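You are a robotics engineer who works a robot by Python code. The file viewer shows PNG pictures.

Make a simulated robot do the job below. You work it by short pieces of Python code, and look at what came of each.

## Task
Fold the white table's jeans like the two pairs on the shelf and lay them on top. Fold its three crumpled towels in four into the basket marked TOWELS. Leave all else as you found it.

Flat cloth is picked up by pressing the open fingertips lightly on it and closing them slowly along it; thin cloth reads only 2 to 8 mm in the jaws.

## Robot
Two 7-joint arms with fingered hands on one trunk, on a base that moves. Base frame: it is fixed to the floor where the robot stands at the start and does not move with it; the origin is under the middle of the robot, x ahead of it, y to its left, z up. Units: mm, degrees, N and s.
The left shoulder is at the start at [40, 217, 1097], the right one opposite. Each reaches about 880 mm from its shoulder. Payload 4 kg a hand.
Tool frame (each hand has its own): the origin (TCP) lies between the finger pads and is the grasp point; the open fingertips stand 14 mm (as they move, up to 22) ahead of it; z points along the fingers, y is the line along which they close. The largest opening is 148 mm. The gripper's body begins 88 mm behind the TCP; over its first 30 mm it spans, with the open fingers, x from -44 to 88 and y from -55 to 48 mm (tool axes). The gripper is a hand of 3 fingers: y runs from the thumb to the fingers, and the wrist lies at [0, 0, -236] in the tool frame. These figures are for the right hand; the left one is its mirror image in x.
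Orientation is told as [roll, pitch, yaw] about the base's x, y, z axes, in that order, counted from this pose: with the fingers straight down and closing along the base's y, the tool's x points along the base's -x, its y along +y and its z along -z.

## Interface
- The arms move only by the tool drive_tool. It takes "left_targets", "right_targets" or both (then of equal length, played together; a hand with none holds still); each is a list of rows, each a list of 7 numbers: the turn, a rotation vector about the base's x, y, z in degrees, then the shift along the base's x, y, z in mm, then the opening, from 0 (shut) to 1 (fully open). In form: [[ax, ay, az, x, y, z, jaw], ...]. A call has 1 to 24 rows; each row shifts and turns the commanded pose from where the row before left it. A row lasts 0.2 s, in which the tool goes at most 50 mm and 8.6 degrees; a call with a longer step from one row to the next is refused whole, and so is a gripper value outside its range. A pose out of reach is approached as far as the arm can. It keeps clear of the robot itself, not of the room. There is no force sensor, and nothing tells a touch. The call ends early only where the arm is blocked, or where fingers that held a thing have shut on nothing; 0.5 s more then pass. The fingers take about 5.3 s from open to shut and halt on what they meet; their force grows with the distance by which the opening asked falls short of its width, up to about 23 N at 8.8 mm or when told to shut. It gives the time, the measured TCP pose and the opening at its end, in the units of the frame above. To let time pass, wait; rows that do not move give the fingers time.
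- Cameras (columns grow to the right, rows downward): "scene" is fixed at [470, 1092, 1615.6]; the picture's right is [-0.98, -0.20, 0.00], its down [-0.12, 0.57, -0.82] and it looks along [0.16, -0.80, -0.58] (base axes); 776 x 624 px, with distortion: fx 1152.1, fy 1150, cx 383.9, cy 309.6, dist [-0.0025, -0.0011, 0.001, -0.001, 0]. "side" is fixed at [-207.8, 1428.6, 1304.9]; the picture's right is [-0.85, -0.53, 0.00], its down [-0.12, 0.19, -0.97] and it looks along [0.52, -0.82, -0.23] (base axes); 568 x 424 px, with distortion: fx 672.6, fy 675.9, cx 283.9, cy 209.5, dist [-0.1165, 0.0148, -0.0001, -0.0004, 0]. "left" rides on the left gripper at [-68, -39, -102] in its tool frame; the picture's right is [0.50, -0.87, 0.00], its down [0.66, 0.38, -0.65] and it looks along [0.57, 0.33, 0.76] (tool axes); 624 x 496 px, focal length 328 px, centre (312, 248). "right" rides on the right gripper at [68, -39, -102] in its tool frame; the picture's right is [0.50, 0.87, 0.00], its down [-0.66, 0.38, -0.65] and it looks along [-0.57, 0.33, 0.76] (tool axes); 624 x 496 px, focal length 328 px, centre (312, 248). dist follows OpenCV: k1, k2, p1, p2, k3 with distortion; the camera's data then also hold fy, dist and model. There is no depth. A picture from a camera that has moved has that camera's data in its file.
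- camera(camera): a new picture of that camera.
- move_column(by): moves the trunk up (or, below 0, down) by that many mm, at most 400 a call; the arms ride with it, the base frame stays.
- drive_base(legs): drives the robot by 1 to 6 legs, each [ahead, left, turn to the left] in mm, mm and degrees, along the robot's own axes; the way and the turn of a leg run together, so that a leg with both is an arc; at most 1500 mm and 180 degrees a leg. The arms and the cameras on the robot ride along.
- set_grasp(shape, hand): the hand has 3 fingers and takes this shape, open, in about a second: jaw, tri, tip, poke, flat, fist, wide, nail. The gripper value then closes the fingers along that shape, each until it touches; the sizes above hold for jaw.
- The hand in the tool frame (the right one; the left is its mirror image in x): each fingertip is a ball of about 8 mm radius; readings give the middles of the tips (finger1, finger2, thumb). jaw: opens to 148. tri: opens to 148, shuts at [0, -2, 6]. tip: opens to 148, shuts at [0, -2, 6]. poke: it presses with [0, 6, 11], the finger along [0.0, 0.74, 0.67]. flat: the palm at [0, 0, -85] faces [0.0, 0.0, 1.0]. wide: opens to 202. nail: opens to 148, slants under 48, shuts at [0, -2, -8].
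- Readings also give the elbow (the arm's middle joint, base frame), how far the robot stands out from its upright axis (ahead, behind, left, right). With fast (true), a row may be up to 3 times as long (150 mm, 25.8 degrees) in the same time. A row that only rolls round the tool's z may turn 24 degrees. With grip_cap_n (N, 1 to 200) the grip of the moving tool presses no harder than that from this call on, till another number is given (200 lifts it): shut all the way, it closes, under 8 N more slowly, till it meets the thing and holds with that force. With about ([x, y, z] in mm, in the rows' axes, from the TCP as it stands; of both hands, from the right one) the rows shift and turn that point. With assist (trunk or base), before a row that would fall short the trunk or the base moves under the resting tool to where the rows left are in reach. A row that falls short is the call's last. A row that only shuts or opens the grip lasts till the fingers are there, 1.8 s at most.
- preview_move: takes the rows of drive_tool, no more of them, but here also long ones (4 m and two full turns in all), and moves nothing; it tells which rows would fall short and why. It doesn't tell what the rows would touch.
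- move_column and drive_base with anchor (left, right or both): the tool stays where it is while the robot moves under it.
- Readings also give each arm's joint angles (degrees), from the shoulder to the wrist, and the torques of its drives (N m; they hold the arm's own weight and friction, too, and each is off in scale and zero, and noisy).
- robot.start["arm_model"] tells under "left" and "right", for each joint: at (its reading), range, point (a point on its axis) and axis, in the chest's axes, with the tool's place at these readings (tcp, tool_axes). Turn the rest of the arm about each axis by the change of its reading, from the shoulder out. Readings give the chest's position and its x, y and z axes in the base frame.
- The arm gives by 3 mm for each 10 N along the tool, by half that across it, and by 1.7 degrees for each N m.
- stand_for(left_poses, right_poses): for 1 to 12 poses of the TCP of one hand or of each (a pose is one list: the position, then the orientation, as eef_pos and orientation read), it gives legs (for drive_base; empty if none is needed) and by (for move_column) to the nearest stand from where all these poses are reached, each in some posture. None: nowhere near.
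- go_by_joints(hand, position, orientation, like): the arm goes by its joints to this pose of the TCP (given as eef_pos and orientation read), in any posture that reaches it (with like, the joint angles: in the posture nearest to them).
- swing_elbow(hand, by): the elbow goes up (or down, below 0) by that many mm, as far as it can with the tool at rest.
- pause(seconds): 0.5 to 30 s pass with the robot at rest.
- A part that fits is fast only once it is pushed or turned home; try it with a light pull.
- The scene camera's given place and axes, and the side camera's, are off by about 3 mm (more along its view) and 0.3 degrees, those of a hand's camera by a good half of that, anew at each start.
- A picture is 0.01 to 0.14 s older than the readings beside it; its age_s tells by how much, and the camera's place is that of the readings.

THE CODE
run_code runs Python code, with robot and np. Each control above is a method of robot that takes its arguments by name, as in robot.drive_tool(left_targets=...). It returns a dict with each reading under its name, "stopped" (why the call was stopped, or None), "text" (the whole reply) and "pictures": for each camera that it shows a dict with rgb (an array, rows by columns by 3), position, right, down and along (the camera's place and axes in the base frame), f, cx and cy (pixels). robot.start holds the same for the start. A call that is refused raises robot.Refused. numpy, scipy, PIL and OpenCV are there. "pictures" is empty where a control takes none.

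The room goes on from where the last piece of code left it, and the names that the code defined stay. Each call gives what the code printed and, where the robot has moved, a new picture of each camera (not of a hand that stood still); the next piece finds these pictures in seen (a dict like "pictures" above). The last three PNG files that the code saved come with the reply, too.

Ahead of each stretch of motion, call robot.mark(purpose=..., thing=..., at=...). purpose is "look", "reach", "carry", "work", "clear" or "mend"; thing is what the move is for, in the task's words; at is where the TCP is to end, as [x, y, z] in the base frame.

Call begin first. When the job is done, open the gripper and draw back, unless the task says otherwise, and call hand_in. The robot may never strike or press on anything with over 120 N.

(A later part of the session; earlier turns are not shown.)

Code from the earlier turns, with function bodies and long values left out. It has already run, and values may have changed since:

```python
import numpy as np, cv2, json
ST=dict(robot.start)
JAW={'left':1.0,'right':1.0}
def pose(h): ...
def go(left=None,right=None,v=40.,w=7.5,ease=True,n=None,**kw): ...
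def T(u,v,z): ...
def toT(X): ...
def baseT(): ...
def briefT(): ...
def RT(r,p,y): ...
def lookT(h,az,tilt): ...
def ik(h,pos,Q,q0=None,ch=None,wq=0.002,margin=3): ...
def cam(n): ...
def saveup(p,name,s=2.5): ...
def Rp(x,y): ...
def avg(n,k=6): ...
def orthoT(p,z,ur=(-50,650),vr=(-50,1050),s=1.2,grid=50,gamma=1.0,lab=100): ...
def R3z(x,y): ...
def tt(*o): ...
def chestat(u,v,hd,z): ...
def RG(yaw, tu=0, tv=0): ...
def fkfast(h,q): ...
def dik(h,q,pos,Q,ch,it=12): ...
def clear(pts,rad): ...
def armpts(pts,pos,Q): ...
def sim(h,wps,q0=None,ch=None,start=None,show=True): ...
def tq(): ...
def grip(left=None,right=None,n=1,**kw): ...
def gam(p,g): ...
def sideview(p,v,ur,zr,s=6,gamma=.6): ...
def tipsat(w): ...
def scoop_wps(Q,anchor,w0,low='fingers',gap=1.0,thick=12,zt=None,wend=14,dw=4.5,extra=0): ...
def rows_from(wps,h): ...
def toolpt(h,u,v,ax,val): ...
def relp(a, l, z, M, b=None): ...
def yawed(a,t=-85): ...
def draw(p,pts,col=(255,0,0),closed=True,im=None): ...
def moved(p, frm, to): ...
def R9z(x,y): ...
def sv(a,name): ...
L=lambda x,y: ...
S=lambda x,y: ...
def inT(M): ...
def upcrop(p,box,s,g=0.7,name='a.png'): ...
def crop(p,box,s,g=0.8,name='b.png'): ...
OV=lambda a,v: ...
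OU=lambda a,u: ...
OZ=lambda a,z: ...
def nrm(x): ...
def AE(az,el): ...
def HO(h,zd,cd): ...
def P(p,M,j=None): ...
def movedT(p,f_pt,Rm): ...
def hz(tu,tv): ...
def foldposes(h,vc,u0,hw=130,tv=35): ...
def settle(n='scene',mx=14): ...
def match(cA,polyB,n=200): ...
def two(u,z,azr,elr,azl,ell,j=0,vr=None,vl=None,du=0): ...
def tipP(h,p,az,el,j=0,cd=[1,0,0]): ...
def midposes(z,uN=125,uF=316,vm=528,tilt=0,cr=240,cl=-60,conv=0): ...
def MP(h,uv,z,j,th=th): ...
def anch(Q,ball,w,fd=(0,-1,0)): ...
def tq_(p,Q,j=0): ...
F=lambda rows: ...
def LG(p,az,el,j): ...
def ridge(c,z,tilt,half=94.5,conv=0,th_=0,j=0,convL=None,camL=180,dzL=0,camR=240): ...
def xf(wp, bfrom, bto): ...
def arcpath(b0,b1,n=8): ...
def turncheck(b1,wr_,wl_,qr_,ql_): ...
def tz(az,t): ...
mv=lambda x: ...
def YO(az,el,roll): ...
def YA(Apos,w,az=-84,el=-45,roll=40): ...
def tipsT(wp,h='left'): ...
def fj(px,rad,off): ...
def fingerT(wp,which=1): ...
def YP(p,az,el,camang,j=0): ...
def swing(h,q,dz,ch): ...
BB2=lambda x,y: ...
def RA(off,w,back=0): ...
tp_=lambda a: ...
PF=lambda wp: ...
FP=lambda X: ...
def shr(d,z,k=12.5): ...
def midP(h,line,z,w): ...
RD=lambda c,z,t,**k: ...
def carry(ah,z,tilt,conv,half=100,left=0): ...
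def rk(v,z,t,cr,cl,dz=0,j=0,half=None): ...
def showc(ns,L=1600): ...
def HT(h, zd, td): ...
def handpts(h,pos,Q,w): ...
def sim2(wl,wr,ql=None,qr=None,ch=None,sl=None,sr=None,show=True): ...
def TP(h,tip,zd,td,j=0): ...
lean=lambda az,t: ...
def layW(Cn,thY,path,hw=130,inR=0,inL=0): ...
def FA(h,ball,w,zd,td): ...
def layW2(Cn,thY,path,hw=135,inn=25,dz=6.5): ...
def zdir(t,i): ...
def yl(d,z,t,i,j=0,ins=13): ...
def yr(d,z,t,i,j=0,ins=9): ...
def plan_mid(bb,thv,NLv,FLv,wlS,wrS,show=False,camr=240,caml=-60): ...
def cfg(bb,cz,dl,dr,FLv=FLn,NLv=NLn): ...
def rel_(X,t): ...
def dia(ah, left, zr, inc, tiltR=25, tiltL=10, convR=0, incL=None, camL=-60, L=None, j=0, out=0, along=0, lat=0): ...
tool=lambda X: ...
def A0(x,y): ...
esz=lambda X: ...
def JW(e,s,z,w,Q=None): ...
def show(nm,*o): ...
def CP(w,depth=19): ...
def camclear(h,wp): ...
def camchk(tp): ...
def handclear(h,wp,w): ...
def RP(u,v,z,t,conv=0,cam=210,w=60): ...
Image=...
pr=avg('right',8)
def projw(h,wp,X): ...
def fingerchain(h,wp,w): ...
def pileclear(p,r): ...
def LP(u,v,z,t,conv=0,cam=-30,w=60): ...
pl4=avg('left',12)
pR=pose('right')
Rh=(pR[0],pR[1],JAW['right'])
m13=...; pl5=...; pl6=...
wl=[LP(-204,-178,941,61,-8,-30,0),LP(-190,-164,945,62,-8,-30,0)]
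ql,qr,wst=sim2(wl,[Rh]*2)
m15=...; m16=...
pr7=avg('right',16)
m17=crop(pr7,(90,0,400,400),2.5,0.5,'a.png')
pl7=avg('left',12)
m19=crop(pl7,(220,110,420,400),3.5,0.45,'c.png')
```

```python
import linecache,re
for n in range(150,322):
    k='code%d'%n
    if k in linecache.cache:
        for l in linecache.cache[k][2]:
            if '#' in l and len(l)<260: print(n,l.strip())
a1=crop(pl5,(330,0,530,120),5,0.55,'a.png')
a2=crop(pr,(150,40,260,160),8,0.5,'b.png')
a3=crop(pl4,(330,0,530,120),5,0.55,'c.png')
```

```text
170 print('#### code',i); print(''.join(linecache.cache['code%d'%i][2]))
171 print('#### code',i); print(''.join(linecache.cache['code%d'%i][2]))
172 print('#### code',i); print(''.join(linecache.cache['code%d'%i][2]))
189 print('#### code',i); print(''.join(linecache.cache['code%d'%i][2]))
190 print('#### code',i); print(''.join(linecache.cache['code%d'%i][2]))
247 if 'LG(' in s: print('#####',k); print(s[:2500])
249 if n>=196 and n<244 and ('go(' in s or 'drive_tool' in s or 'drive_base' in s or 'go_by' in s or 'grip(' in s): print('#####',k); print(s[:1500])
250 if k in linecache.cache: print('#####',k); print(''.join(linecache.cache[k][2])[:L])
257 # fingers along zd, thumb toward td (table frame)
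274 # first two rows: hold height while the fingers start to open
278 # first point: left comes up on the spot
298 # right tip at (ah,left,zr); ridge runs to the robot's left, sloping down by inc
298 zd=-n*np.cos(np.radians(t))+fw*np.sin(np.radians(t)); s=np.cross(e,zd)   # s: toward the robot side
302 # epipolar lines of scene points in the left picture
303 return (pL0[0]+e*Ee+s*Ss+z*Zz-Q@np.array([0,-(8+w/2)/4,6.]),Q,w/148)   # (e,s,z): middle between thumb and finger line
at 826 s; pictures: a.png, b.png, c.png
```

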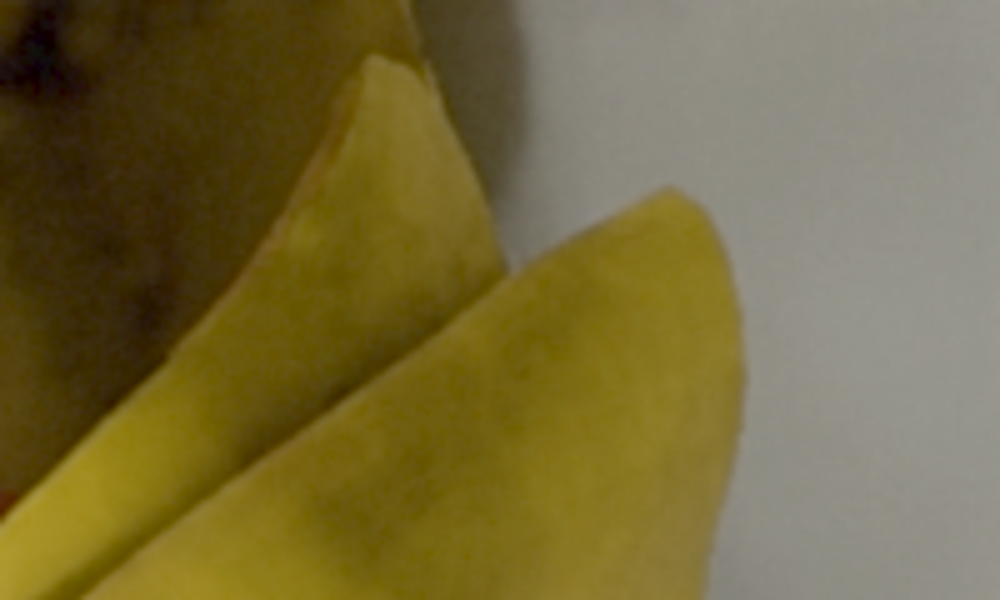

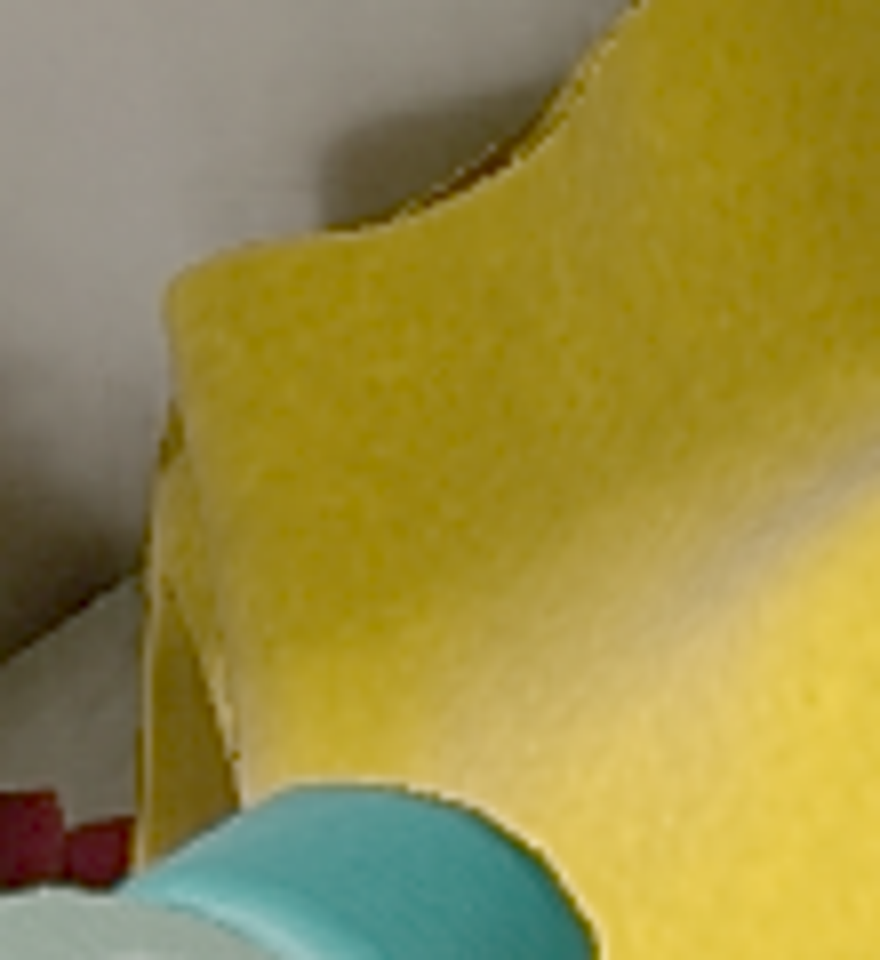

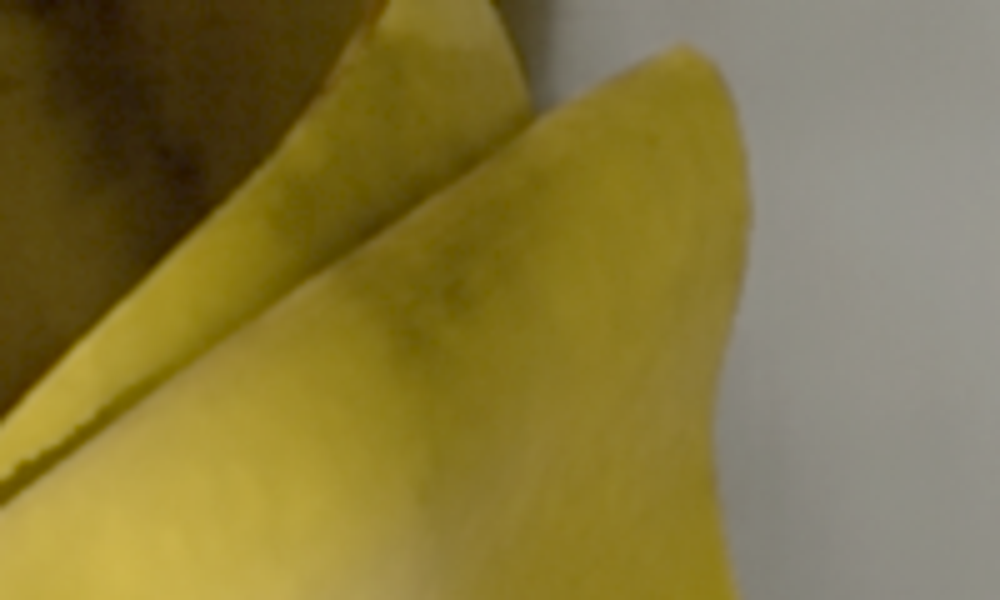

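```python
print('top far-left',tt(a1(672,192),a2(175,285),a3(685,50)))
print('low far-left',tt(a1(375,60),a2(165,475)))
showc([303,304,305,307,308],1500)
```

```text
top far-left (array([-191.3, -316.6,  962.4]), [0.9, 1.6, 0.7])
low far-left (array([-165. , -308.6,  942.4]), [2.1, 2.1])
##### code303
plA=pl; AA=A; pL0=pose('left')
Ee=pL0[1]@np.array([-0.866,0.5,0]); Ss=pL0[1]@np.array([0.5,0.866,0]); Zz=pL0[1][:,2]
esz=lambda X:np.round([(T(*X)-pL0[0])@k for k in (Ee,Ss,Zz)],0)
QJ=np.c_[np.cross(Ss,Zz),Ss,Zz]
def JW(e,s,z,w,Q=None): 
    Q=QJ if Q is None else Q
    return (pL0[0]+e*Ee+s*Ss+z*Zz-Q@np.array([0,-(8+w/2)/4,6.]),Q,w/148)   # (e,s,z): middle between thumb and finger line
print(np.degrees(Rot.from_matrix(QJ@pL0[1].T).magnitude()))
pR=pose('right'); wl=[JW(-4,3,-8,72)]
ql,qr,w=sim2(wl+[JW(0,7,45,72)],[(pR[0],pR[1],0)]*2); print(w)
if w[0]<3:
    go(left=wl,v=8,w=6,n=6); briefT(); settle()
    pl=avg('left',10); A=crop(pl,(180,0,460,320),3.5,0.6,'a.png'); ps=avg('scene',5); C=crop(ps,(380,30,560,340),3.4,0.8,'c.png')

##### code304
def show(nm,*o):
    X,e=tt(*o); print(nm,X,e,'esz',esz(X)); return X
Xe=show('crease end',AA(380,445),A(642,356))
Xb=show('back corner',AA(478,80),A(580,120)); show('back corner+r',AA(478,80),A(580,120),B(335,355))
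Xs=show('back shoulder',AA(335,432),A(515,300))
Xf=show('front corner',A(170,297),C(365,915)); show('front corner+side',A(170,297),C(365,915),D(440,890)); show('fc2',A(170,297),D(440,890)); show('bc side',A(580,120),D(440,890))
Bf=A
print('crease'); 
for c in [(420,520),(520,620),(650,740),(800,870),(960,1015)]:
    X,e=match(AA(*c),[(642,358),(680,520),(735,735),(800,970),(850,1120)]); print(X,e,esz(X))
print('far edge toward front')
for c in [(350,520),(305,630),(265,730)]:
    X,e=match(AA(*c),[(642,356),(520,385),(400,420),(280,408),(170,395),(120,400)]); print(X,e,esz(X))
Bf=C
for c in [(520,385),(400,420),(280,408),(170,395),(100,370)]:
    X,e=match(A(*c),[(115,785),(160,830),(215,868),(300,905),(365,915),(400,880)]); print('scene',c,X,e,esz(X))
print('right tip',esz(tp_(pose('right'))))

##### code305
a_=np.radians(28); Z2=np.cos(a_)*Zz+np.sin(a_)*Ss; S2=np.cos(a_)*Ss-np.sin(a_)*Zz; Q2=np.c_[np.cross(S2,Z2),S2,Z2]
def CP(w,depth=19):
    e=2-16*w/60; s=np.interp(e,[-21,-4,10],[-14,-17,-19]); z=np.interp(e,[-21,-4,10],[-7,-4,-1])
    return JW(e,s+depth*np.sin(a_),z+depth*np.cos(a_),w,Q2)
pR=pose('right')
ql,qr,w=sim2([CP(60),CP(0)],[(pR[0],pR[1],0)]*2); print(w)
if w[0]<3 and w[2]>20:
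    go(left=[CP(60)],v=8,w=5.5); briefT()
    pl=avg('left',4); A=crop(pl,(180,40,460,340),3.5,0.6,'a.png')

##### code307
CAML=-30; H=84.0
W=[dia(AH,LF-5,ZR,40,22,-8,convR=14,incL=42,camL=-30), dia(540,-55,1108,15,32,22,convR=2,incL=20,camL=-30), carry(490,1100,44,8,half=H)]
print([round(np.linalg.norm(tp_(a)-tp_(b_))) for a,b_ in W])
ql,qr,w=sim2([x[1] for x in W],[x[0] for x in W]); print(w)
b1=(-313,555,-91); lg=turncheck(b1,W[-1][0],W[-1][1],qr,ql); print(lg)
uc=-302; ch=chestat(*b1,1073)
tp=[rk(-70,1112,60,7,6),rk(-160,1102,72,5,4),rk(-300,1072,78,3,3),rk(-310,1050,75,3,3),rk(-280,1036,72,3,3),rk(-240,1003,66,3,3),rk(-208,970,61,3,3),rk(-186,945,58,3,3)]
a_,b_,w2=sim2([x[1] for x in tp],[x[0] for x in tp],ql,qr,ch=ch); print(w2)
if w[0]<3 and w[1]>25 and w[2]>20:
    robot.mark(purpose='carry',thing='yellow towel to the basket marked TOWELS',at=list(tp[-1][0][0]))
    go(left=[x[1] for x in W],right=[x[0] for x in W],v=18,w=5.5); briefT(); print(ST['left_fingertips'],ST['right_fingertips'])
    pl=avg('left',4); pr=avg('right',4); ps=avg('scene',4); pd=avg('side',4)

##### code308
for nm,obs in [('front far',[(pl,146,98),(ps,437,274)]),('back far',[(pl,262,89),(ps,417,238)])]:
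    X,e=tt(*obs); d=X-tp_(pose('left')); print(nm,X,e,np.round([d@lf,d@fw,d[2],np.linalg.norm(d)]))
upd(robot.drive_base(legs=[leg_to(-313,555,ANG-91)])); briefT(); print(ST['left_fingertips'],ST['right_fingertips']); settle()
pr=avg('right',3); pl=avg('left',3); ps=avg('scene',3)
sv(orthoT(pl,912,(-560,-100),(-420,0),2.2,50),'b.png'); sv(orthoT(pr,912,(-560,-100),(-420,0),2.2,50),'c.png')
at 826 s; pictures: none, as the robot has not moved
```

```python
m20=crop(pl7,(330,330,500,490),6,0.6,'a.png')
print('outer fold',[OZ(m17(522,597),z) for z in (910,915,920,925)])
print('inner fold',[OZ(m17(470,550),z) for z in (918,924,930)])
Bf=m15
for c in [(522,597),(490,645),(440,720),(380,785),(300,835)]:
    print('lip',c,match(m17(*c),[(350,640),(362,720),(372,800),(385,860),(420,905),(470,955),(510,972),(560,955)]))
for c in [(440,600),(390,565),(350,525)]:
    print('L1',c,match(m17(*c),[(470,955),(510,972),(560,955),(580,940)]))
pL=pose('left'); Lh=(pL[0],pL[1],0)
wr=[RP(-370,-112,934,54,7,208,60),RP(-333,-125,920,54,5,210,60),RP(-332,-153,918,55,5,210,60),RP(-332,-159,932,58,5,210,60),RP(-333,-176,936,60,5,210,60),RP(-354,-176,936,60,5,210,0)]
ql,qr,wst=sim2([Lh]*6,wr); print(wst,[handclear('right',w_,w_[2]*148) for w_ in wr])
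for w_ in wr: print(handpts('right',w_[0],w_[1],w_[2]*148)[0][[0,4,8]].round(0).tolist())
```

```text
outer fold [array([-360., -153.,  910.]), array([-366., -149.,  915.]), array([-373., -146.,  920.]), array([-379., -142.,  925.])]
inner fold [array([-361., -167.,  918.]), array([-370., -161.,  924.]), array([-378., -156.,  930.])]
lip (522, 597) (array([-331.2, -170. ,  887.7]), [0.0, 0.0])
lip (490, 645) (array([-320.6, -162.8,  897.5]), [0.0, 0.0])
lip (440, 720) (array([-304.4, -151.6,  912.7]), [0.0, 0.0])
lip (380, 785) (array([-280.5, -146.8,  926. ]), [0.0, 0.0])
lip (300, 835) (array([-241.9, -152. ,  940.2]), [0.0, 0.0])
L1 (440, 600) (array([-368.5, -150.8,  935.7]), [0.0, 0.0])
L1 (390, 565) (array([-370.8, -159.5,  944.1]), [0.0, 0.0])
L1 (350, 525) (array([-374. , -165.7,  947.9]), [3.2, 3.2])
 L [-190. -164.  945.] [ 113   19 -130   95 -161   73   88] 0.0  R [-370. -112.  934.] [ 101   21 -106   99 -158   73   73] 0.0 (36, 'trayF') gap 56
 L [-190. -164.  945.] [ 113   19 -130   95 -161   73   88] 0.0  R [-333. -125.  920.] [ 100   13 -107   91 -158   74   72] 0.0 (27, 'trayF') gap 12
 L [-190. -164.  945.] [ 113   19 -130   95 -161   73   88] 0.0  R [-332. -153.  918.] [  98   11 -107   84 -157   70   70] 0.0 (22, 'trayF') gap 10
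 L [-190. -164.  945.] [ 113   19 -130   95 -161   73   88] 0.0  R [-332. -159.  932.] [  99   11 -107   84 -160   70   71] 0.0 (30, 'trayF') gap 10
 L [-190. -164.  945.] [ 113   19 -130   95 -161   73   88] 0.0  R [-333. -176.  936.] [  98   11 -106   81 -161   67   71] 0.0 (33, 'trayF') gap 11
 L [-190. -164.  945.] [ 113   19 -130   95 -161   73   88] 0.0  R [-354. -176.  936.] [  98   14 -106   83 -162   67   71] 0.0 (33, 'trayF') gap 32
[ 0.  22.   9.6] [(0, 'trayF'), (0, 'trayF'), (11, 'trayF'), (21, 'trayF'), (25, 'trayF'), (25, 'trayF')]
[[-336.0, -103.0, 918.0], [-401.0, -108.0, 912.0], [-370.0, -139.0, 961.0]]
[[-300.0, -116.0, 903.0], [-365.0, -121.0, 899.0], [-332.0, -152.0, 947.0]]
[[-299.0, -145.0, 901.0], [-364.0, -149.0, 897.0], [-331.0, -180.0, 946.0]]
[[-299.0, -152.0, 914.0], [-364.0, -156.0, 911.0], [-331.0, -184.0, 961.0]]
[[-300.0, -169.0, 918.0], [-365.0, -174.0, 915.0], [-332.0, -200.0, 966.0]]
[[-347.0, -179.0, 930.0], [-360.0, -180.0, 929.0], [-353.0, -185.0, 940.0]]
at 826 s; pictures: a.png
```

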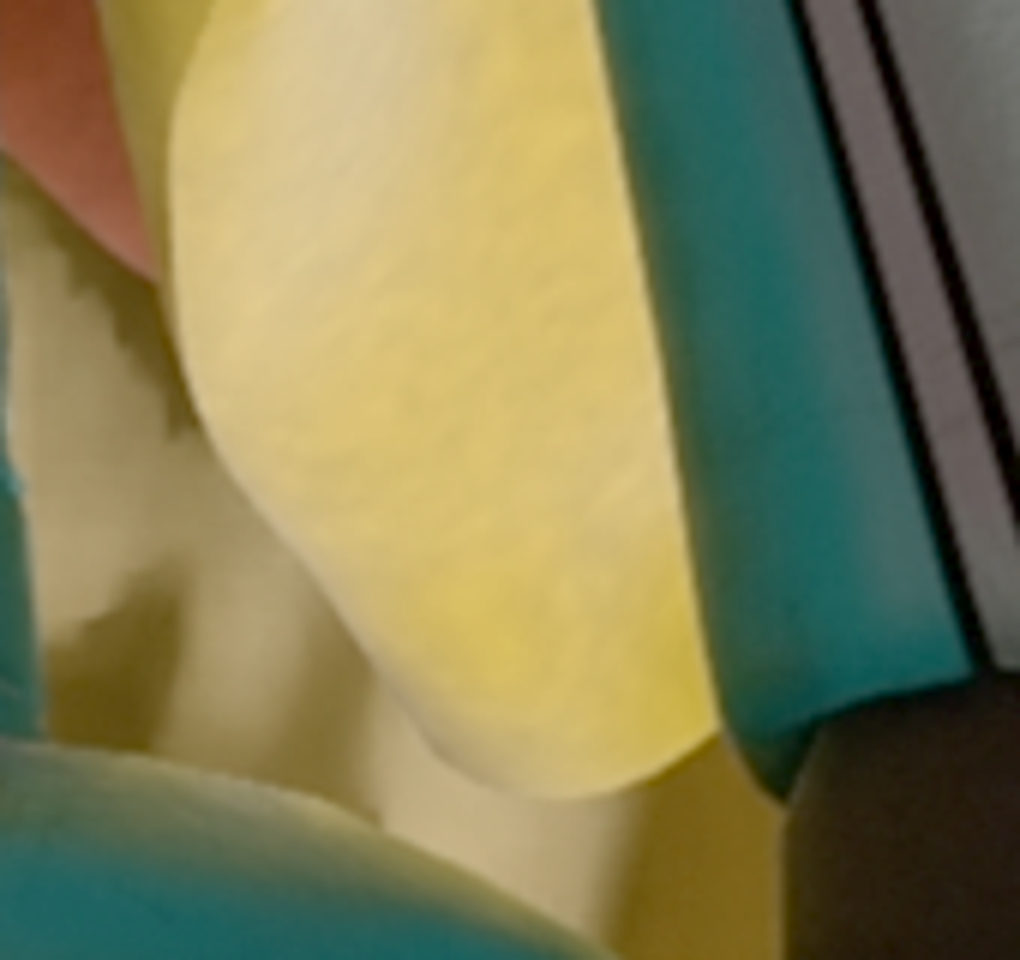

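```python
wr=[RP(-370,-130,942,57,9,209,68),RP(-333,-134,939,58,9,213,68),RP(-331,-143,929,59,9,214,68),RP(-331,-156,928,59,9,214,68),RP(-331,-165,935,60,9,214,68),RP(-331,-176,937,60,9,214,68)]
ql,qr,wst=sim2([Lh]*6,wr); hc=[handclear('right',w_,w_[2]*148) for w_ in wr]; print(wst,hc)
for w_ in wr: print(handpts('right',w_[0],w_[1],w_[2]*148)[0][[0,4,8]].round(0).tolist())
if wst[0]<3 and wst[2]>15 and min(h[0] for h in hc)>5:
    robot.mark(purpose='mend',thing='yellow towel (right end of its fold)',at=list(map(float,wr[-1][0])))
    go(right=wr,v=10,w=4); briefT()
    pr8=avg('right',8); m21=crop(pr8,(150,40,450,340),3.3,0.5,'a.png')
    pl8=avg('left',8); m22=crop(pl8,(280,250,530,496),4,0.6,'b.png')
```

```text
L [-190. -164.  945.] [ 113   19 -130   95 -161   73   88] 0.0  R [-370. -130.  942.] [ 100   21 -105   96 -160   68   72] 0.0 (36, 'trayF') gap 63
 L [-190. -164.  945.] [ 113   19 -130   95 -161   73   88] 0.0  R [-333. -134.  939.] [ 100   15 -107   93 -161   69   71] 0.0 (36, 'trayF') gap 26
 L [-190. -164.  945.] [ 113   19 -130   95 -161   73   88] 0.0  R [-331. -143.  929.] [  99   14 -108   90 -163   67   72] 0.1 (25, 'trayF') gap 25
 L [-190. -164.  945.] [ 113   19 -130   95 -161   73   88] 0.0  R [-331. -156.  928.] [  98   14 -107   87 -162   65   71] 0.0 (24, 'trayF') gap 25
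 L [-190. -164.  945.] [ 113   19 -130   95 -161   73   88] 0.0  R [-331. -165.  935.] [  98   13 -107   85 -161   64   70] 0.0 (30, 'trayF') gap 25
 L [-190. -164.  945.] [ 113   19 -130   95 -161   73   88] 0.0  R [-331. -176.  937.] [  98   13 -107   82 -160   62   69] 0.0 (33, 'trayF') gap 26
[ 0.1 24.  25. ] [(17, 'trayF'), (12, 'trayF'), (13, 'trayF'), (14, 'trayF'), (21, 'trayF'), (26, 'trayF')]
[[-333.0, -119.0, 925.0], [-405.0, -128.0, 918.0], [-370.0, -158.0, 974.0]]
[[-297.0, -122.0, 919.0], [-369.0, -134.0, 917.0], [-330.0, -161.0, 972.0]]
[[-296.0, -131.0, 908.0], [-367.0, -144.0, 907.0], [-327.0, -169.0, 962.0]]
[[-296.0, -144.0, 907.0], [-367.0, -157.0, 906.0], [-327.0, -182.0, 961.0]]
[[-296.0, -154.0, 914.0], [-367.0, -166.0, 913.0], [-327.0, -191.0, 969.0]]
[[-296.0, -165.0, 916.0], [-367.0, -177.0, 915.0], [-327.0, -202.0, 971.0]]
left T [-189.3 -164.6  944.9] rpyT [-62.1  -4.1   7. ] open 8.3 elbowT [ -16.9  175.8 1197. ] q [113.5, 19.0, -130.4, 96.0, -161.3, 74.1, 88.7]
right T [-330.3 -176.1  936.8] rpyT [-60.3  -1.    9.8] open 68.2 elbowT [-603.4  170.4 1112. ] q [97.3, 13.2, -105.1, 83.2, -160.8, 63.3, 67.9]
baseT [-315.8  561.7  -92.5] chest z 1073.1 t 828.7 stopped None
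at 829 s; pictures: scene, right, side, a.png, b.png
```

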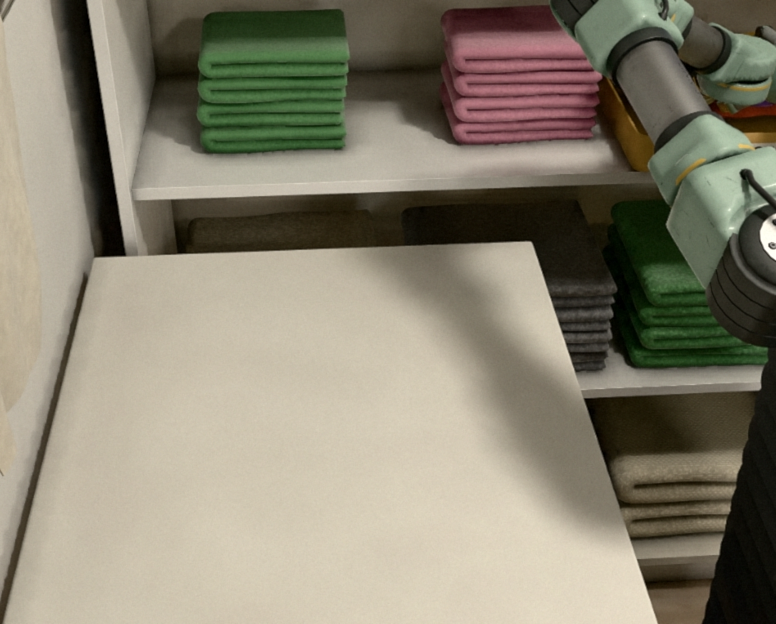

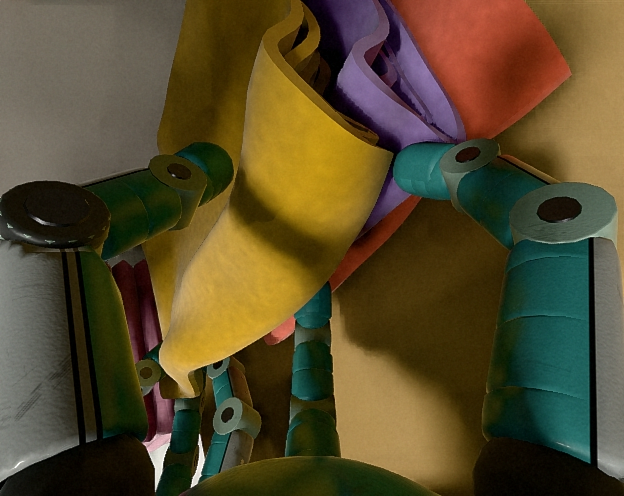

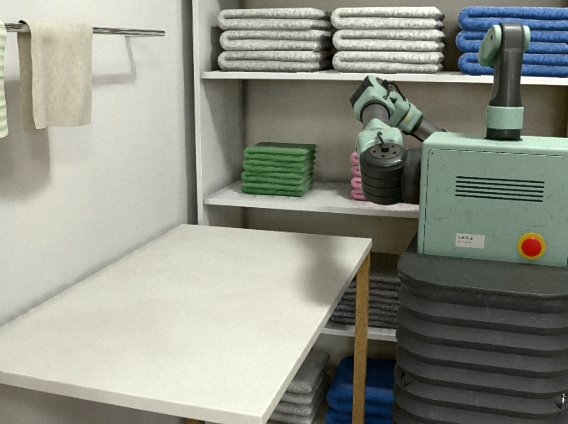

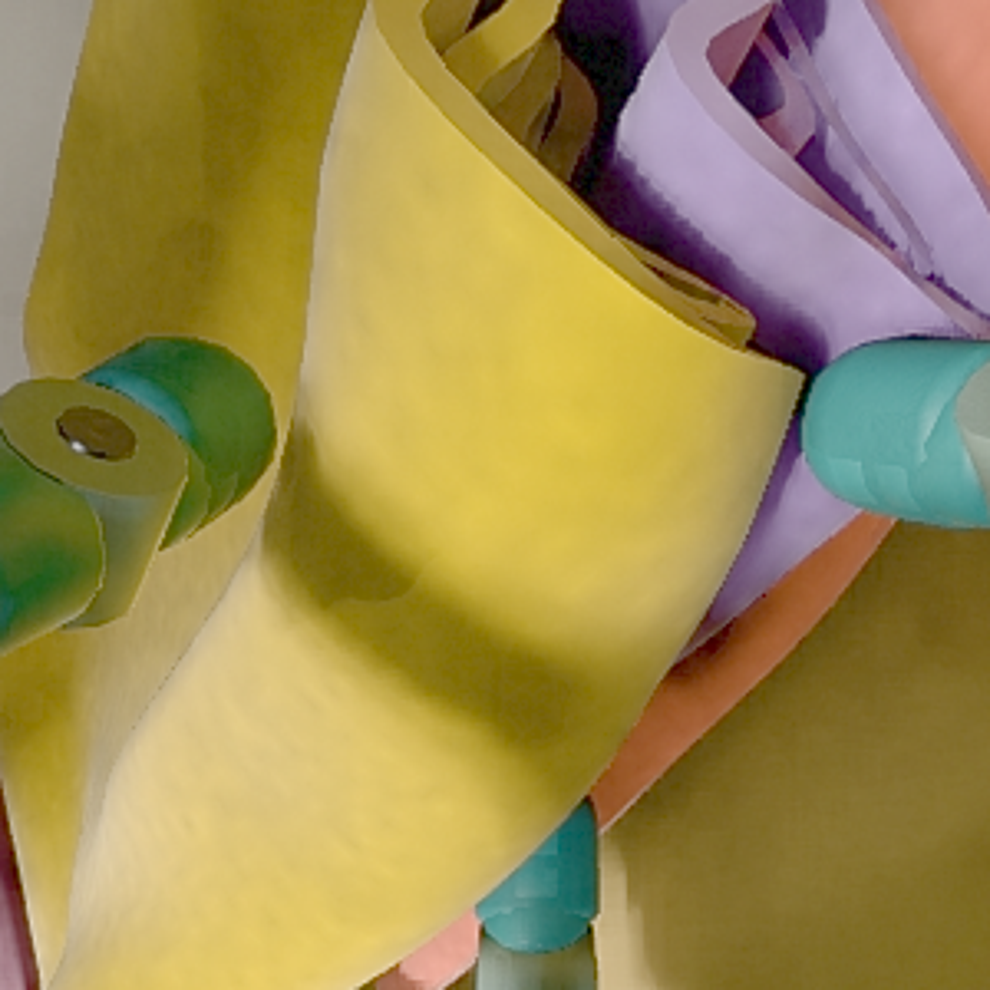

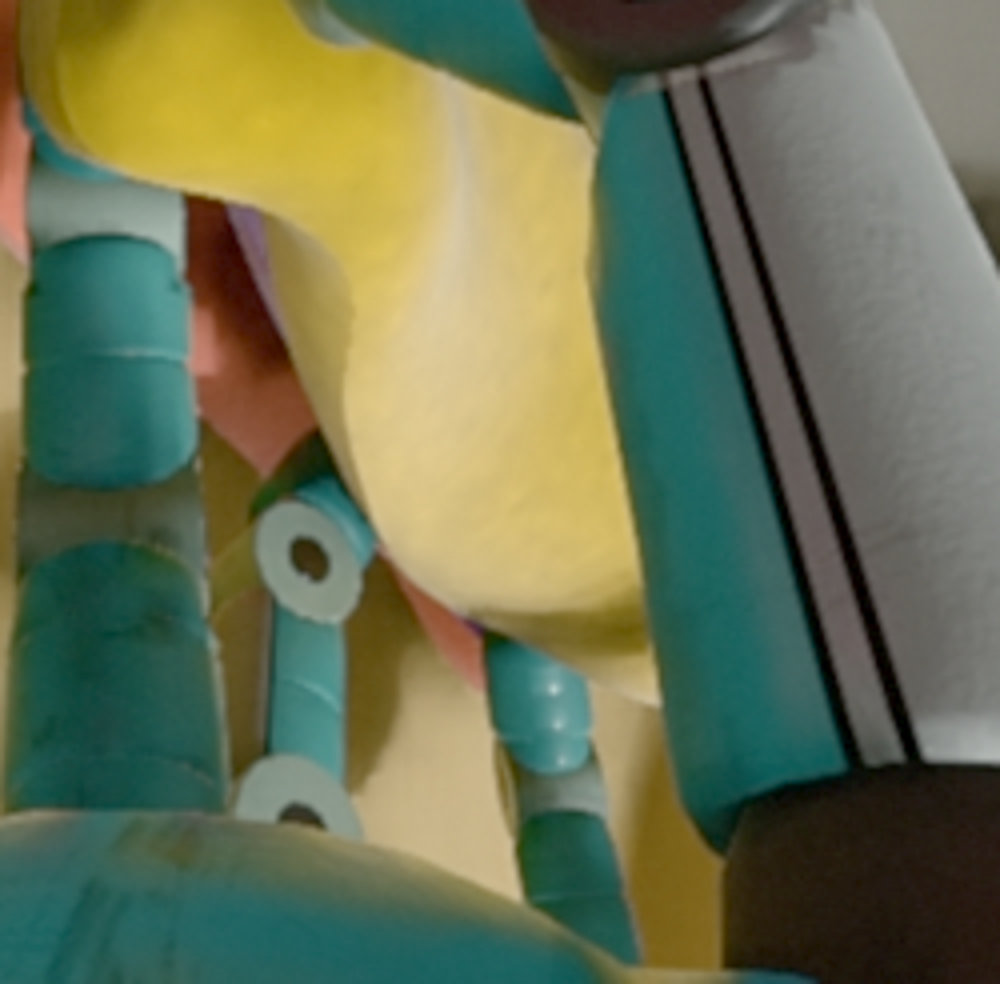

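```python
Bf=m22
for c in [(802,375),(750,530),(690,660),(600,780),(480,895),(380,985)]:
    print('lip',c,match(m21(*c),[(250,210),(270,270),(300,380),(350,490),(400,575),(470,615),(560,660),(660,705),(700,720)]),[OU(m21(*c),u) for u in (-370,)] if c[0]>800 else '')
print('inner',[OU(m21(750,325),u) for u in (-365,-372)])
print('purple hump',[OU(m21(680,50),u) for u in (-368,-378)])
print('yellow hump',[OU(m21(385,30),u) for u in (-362,-372)])
print(toT(pr8['position']),toT(pl8['position']))
print(ST['right_fingertips'])
pr9=avg('right',16); m23=crop(pr9,(250,0,480,200),4.4,0.55,'a.png')
```

```text
lip (802, 375) (array([-331.2, -237.7,  840.2]), [0.0, 0.0]) [array([-370., -179.,  929.])]
lip (750, 530) (array([-323.8, -201.4,  872.4]), [0.0, 0.0]) 
lip (690, 660) (array([-318.4, -178.4,  896.1]), [0.0, 0.0]) 
lip (600, 780) (array([-307.9, -164.7,  913.1]), [0.0, 0.0]) 
lip (480, 895) (array([-288.1, -157.2,  924.6]), [0.0, 0.0]) 
lip (380, 985) (array([-270.4, -151.7,  933.7]), [0.0, 0.0]) 
inner [array([-365., -193.,  923.]), array([-372., -181.,  938.])]
purple hump [array([-368., -248.,  905.]), array([-378., -217.,  932.])]
yellow hump [array([-362., -229.,  957.]), array([-372., -206.,  970.])]
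[-409.7 -119.2 1019.5] [-136.   -84.4 1031.9]
[[36.3, 20.4, 5.8], [-35.4, 20.7, 5.7], [-0.3, -42.6, 5.8]]
at 829 s; pictures: a.png
```

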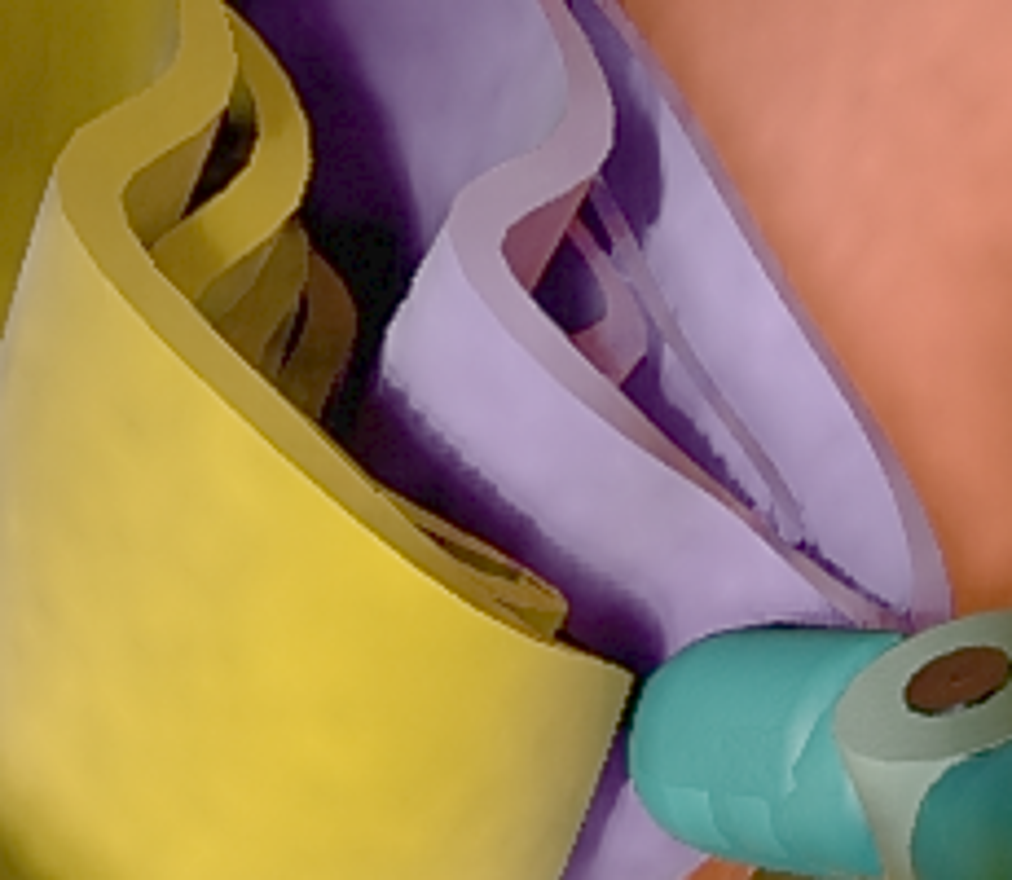

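```python
for nm,ob in (('after closing',[m13(310,358),m13(248,425)]),('after pull',[m19(215,185),m19(165,243)])):
    for z in (895,905,915,925): print(nm,z,[OZ(o,z).tolist() for o in ob])
print('front edge',[[OZ(m19(*c),z).tolist() for z in (900,910,920)] for c in [(408,675),(440,765)]])
pl9=avg('left',24)
def big(p,box,s,g):
    a=np.asarray(p['rgb']).astype(float); a=(255*(a/255)**g).clip(0,255).astype(np.uint8)
    return Image.fromarray(a).crop(box).resize((int((box[2]-box[0])*s),int((box[3]-box[1])*s)),Image.BICUBIC)
im=Image.new('RGB',(1500,1100)); 
for i,p in enumerate((pl5,pl6,pl9)): im.paste(big(p,(245,130,345,350),5,0.42),(500*i,0))
im.save('a.png')
big(pr9,(130,290,310,450),6,0.45).save('b.png')
```

```text
after closing 895 [[-190.0, -220.0, 895.0], [-191.0, -204.0, 895.0]]
after closing 905 [[-187.0, -211.0, 905.0], [-188.0, -196.0, 905.0]]
after closing 915 [[-185.0, -202.0, 915.0], [-185.0, -188.0, 915.0]]
after closing 925 [[-182.0, -192.0, 925.0], [-182.0, -180.0, 925.0]]
after pull 895 [[-176.0, -217.0, 895.0], [-177.0, -201.0, 895.0]]
after pull 905 [[-173.0, -207.0, 905.0], [-174.0, -192.0, 905.0]]
after pull 915 [[-170.0, -197.0, 915.0], [-171.0, -184.0, 915.0]]
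after pull 925 [[-168.0, -188.0, 925.0], [-168.0, -175.0, 925.0]]
front edge [[[-262.0, -187.0, 900.0], [-253.0, -179.0, 910.0], [-243.0, -172.0, 920.0]], [[-280.0, -181.0, 900.0], [-270.0, -174.0, 910.0], [-259.0, -166.0, 920.0]]]
at 829 s; pictures: a.png, b.png
```

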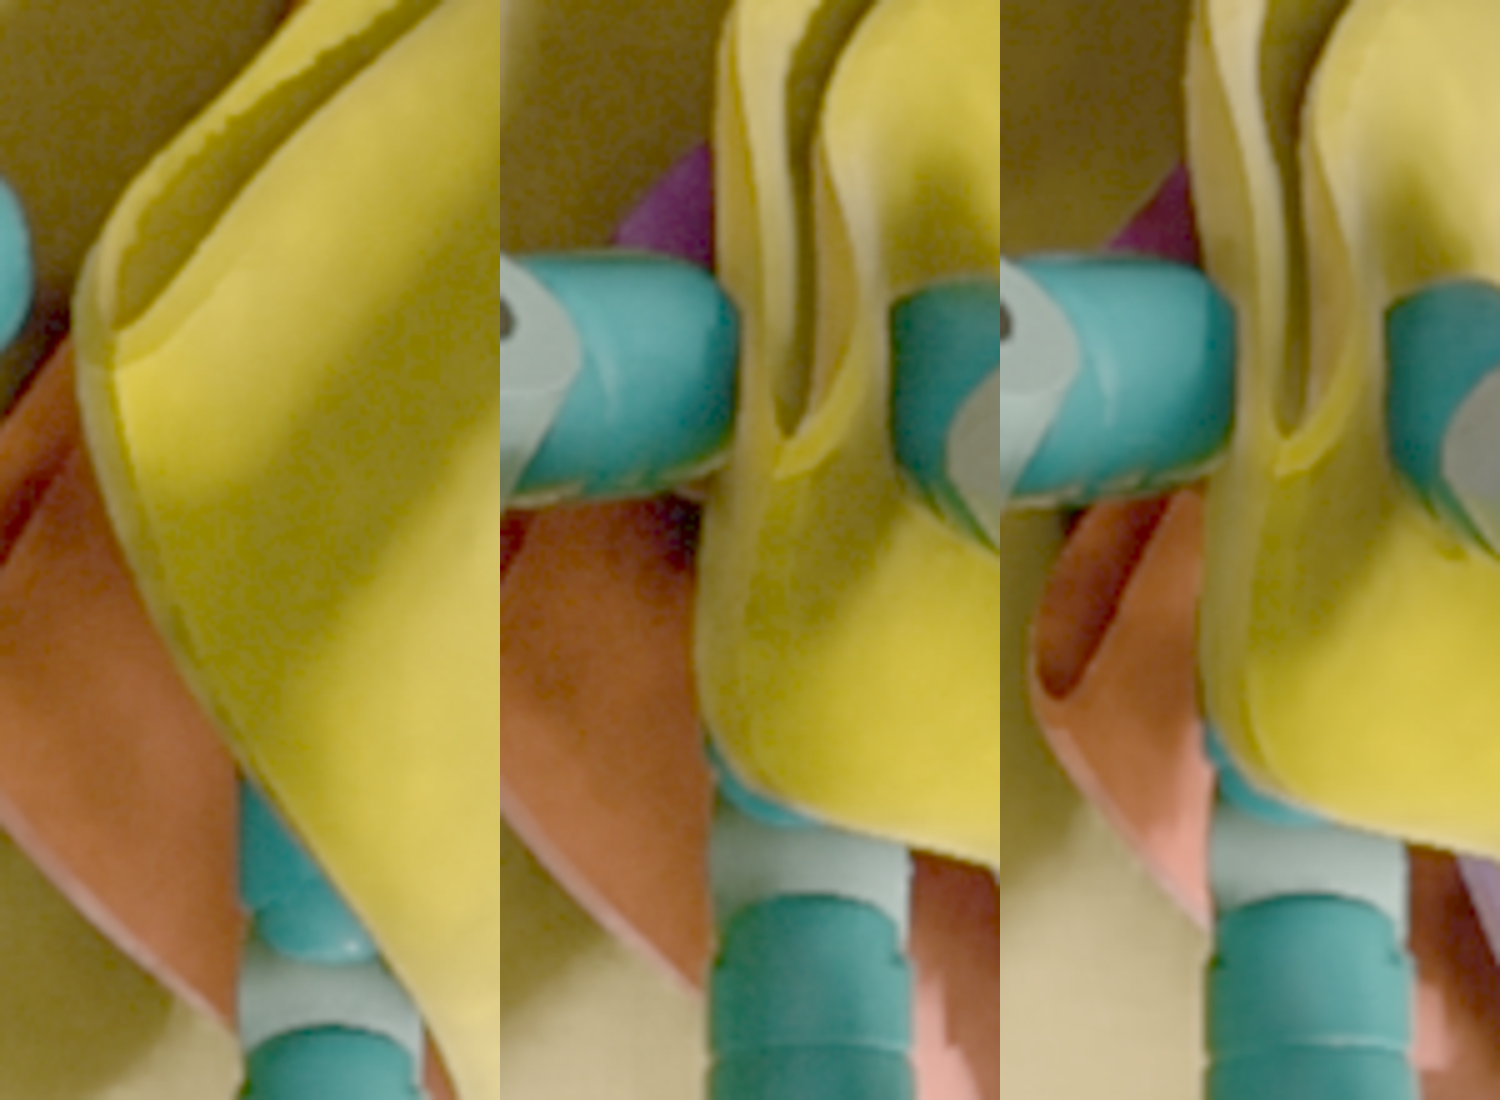

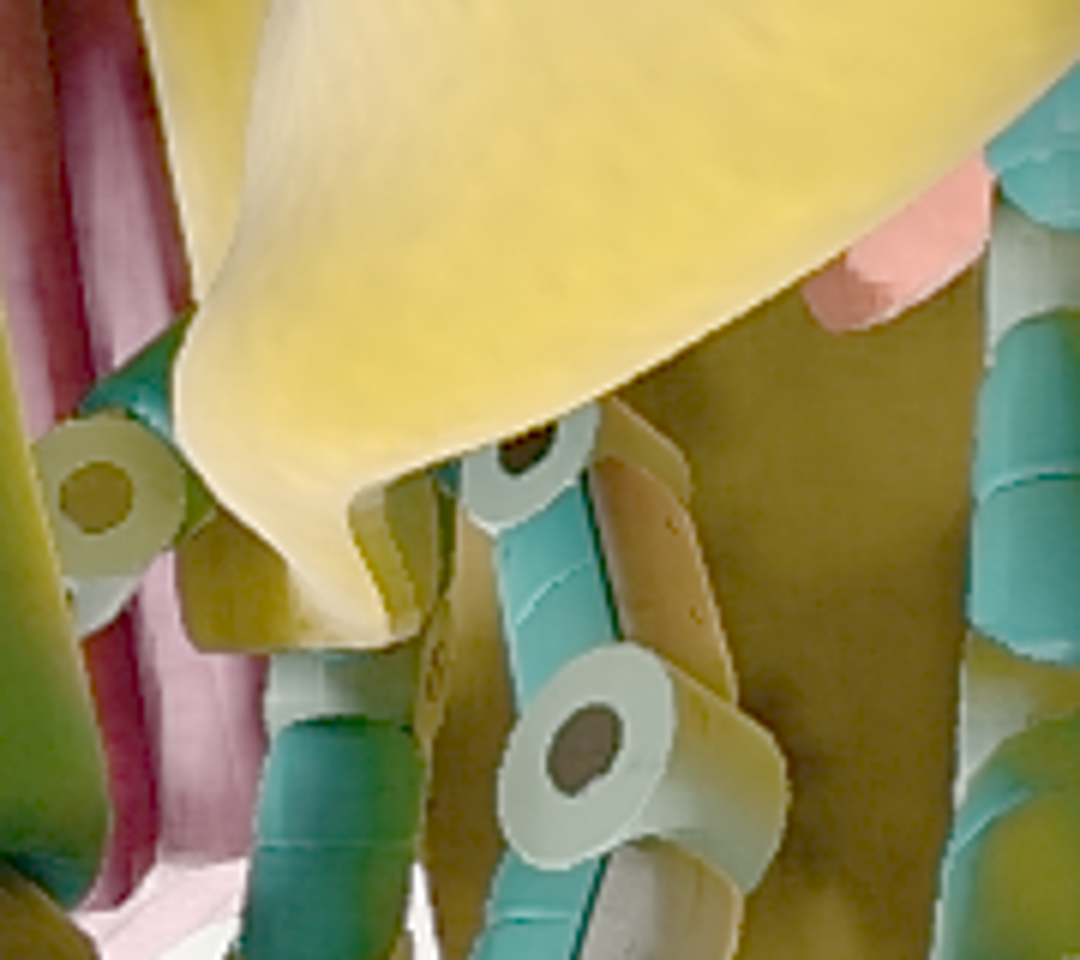

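```python
pL=pose('left'); Lh=(pL[0],pL[1],0)
wr=[RP(-331,-164,934,60,9,214,68),RP(-331,-152,929,59,9,214,68),RP(-331,-138,934,57,9,214,68),RP(-332,-132,952,54,9,214,68)]
wl=[Lh,Lh,LP(-192,-166,958,61,-8,-30,0),LP(-197,-176,990,58,-8,-30,0)]
ql,qr,wst=sim2(wl,wr); hc=[handclear('right',w_,w_[2]*148) for w_ in wr]; print(wst,hc,[camclear('left',w_) for w_ in wl])
if wst[0]<3 and wst[2]>15 and min(h[0] for h in hc)>5:
    robot.mark(purpose='mend',thing='yellow towel (raise its fold to take it anew)',at=list(map(float,wl[-1][0])))
    go(left=wl,right=wr,v=9,w=4); briefT()
    pr10=avg('right',10); m24=crop(pr10,(120,0,480,420),2.5,0.5,'a.png')
    pl10=avg('left',10); m25=crop(pl10,(160,0,560,496),2.1,0.55,'b.png')
```

```text
L [-189. -165.  945.] [ 113   19 -130   95 -161   73   89] 0.1  R [-331. -164.  934.] [  97   14 -106   85 -162   65   69] 0.0 (28, 'trayF') gap 26
 L [-189. -165.  945.] [ 113   19 -130   95 -161   73   89] 0.1  R [-331. -152.  929.] [  97   14 -106   88 -163   66   70] 0.0 (25, 'trayF') gap 26
 L [-192. -166.  958.] [ 114   19 -129   94 -158   72   86] 0.0  R [-331. -138.  934.] [  99   15 -106   91 -160   68   69] 0.0 (34, 'trayF') gap 24
 L [-197. -176.  990.] [ 117   18 -127   89 -147   69   78] 0.0  R [-332. -132.  952.] [ 102   15 -105   91 -153   69   65] 0.0 (45, 'trayF') gap 24
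[ 0.1 25.  24.1] [(20, 'trayF'), (15, 'trayF'), (11, 'trayF'), (25, 'trayF')] [(array([-137.,  -86., 1032.]), (44, 'pink')), (array([-137.,  -86., 1032.]), (44, 'pink')), (array([-139.,  -88., 1046.]), (46, 'pink')), (array([-144., -103., 1082.]), (65, 'pink'))]
left T [-196.3 -175.8  990.6] rpyT [-58.5  -4.4   6.6] open 8.0 elbowT [ -22.8  184.7 1223. ] q [117.8, 18.1, -127.7, 90.2, -147.4, 69.6, 78.6]
right T [-332.4 -132.4  952.6] rpyT [-54.8  -1.4   9.7] open 68.2 elbowT [-616.8  178.2 1145. ] q [102.7, 15.4, -105.6, 92.0, -153.5, 69.4, 66.0]
baseT [-315.8  561.7  -92.5] chest z 1072.8 t 831.3 stopped None
at 832 s; pictures: scene, right, left, side, a.png, b.png
```

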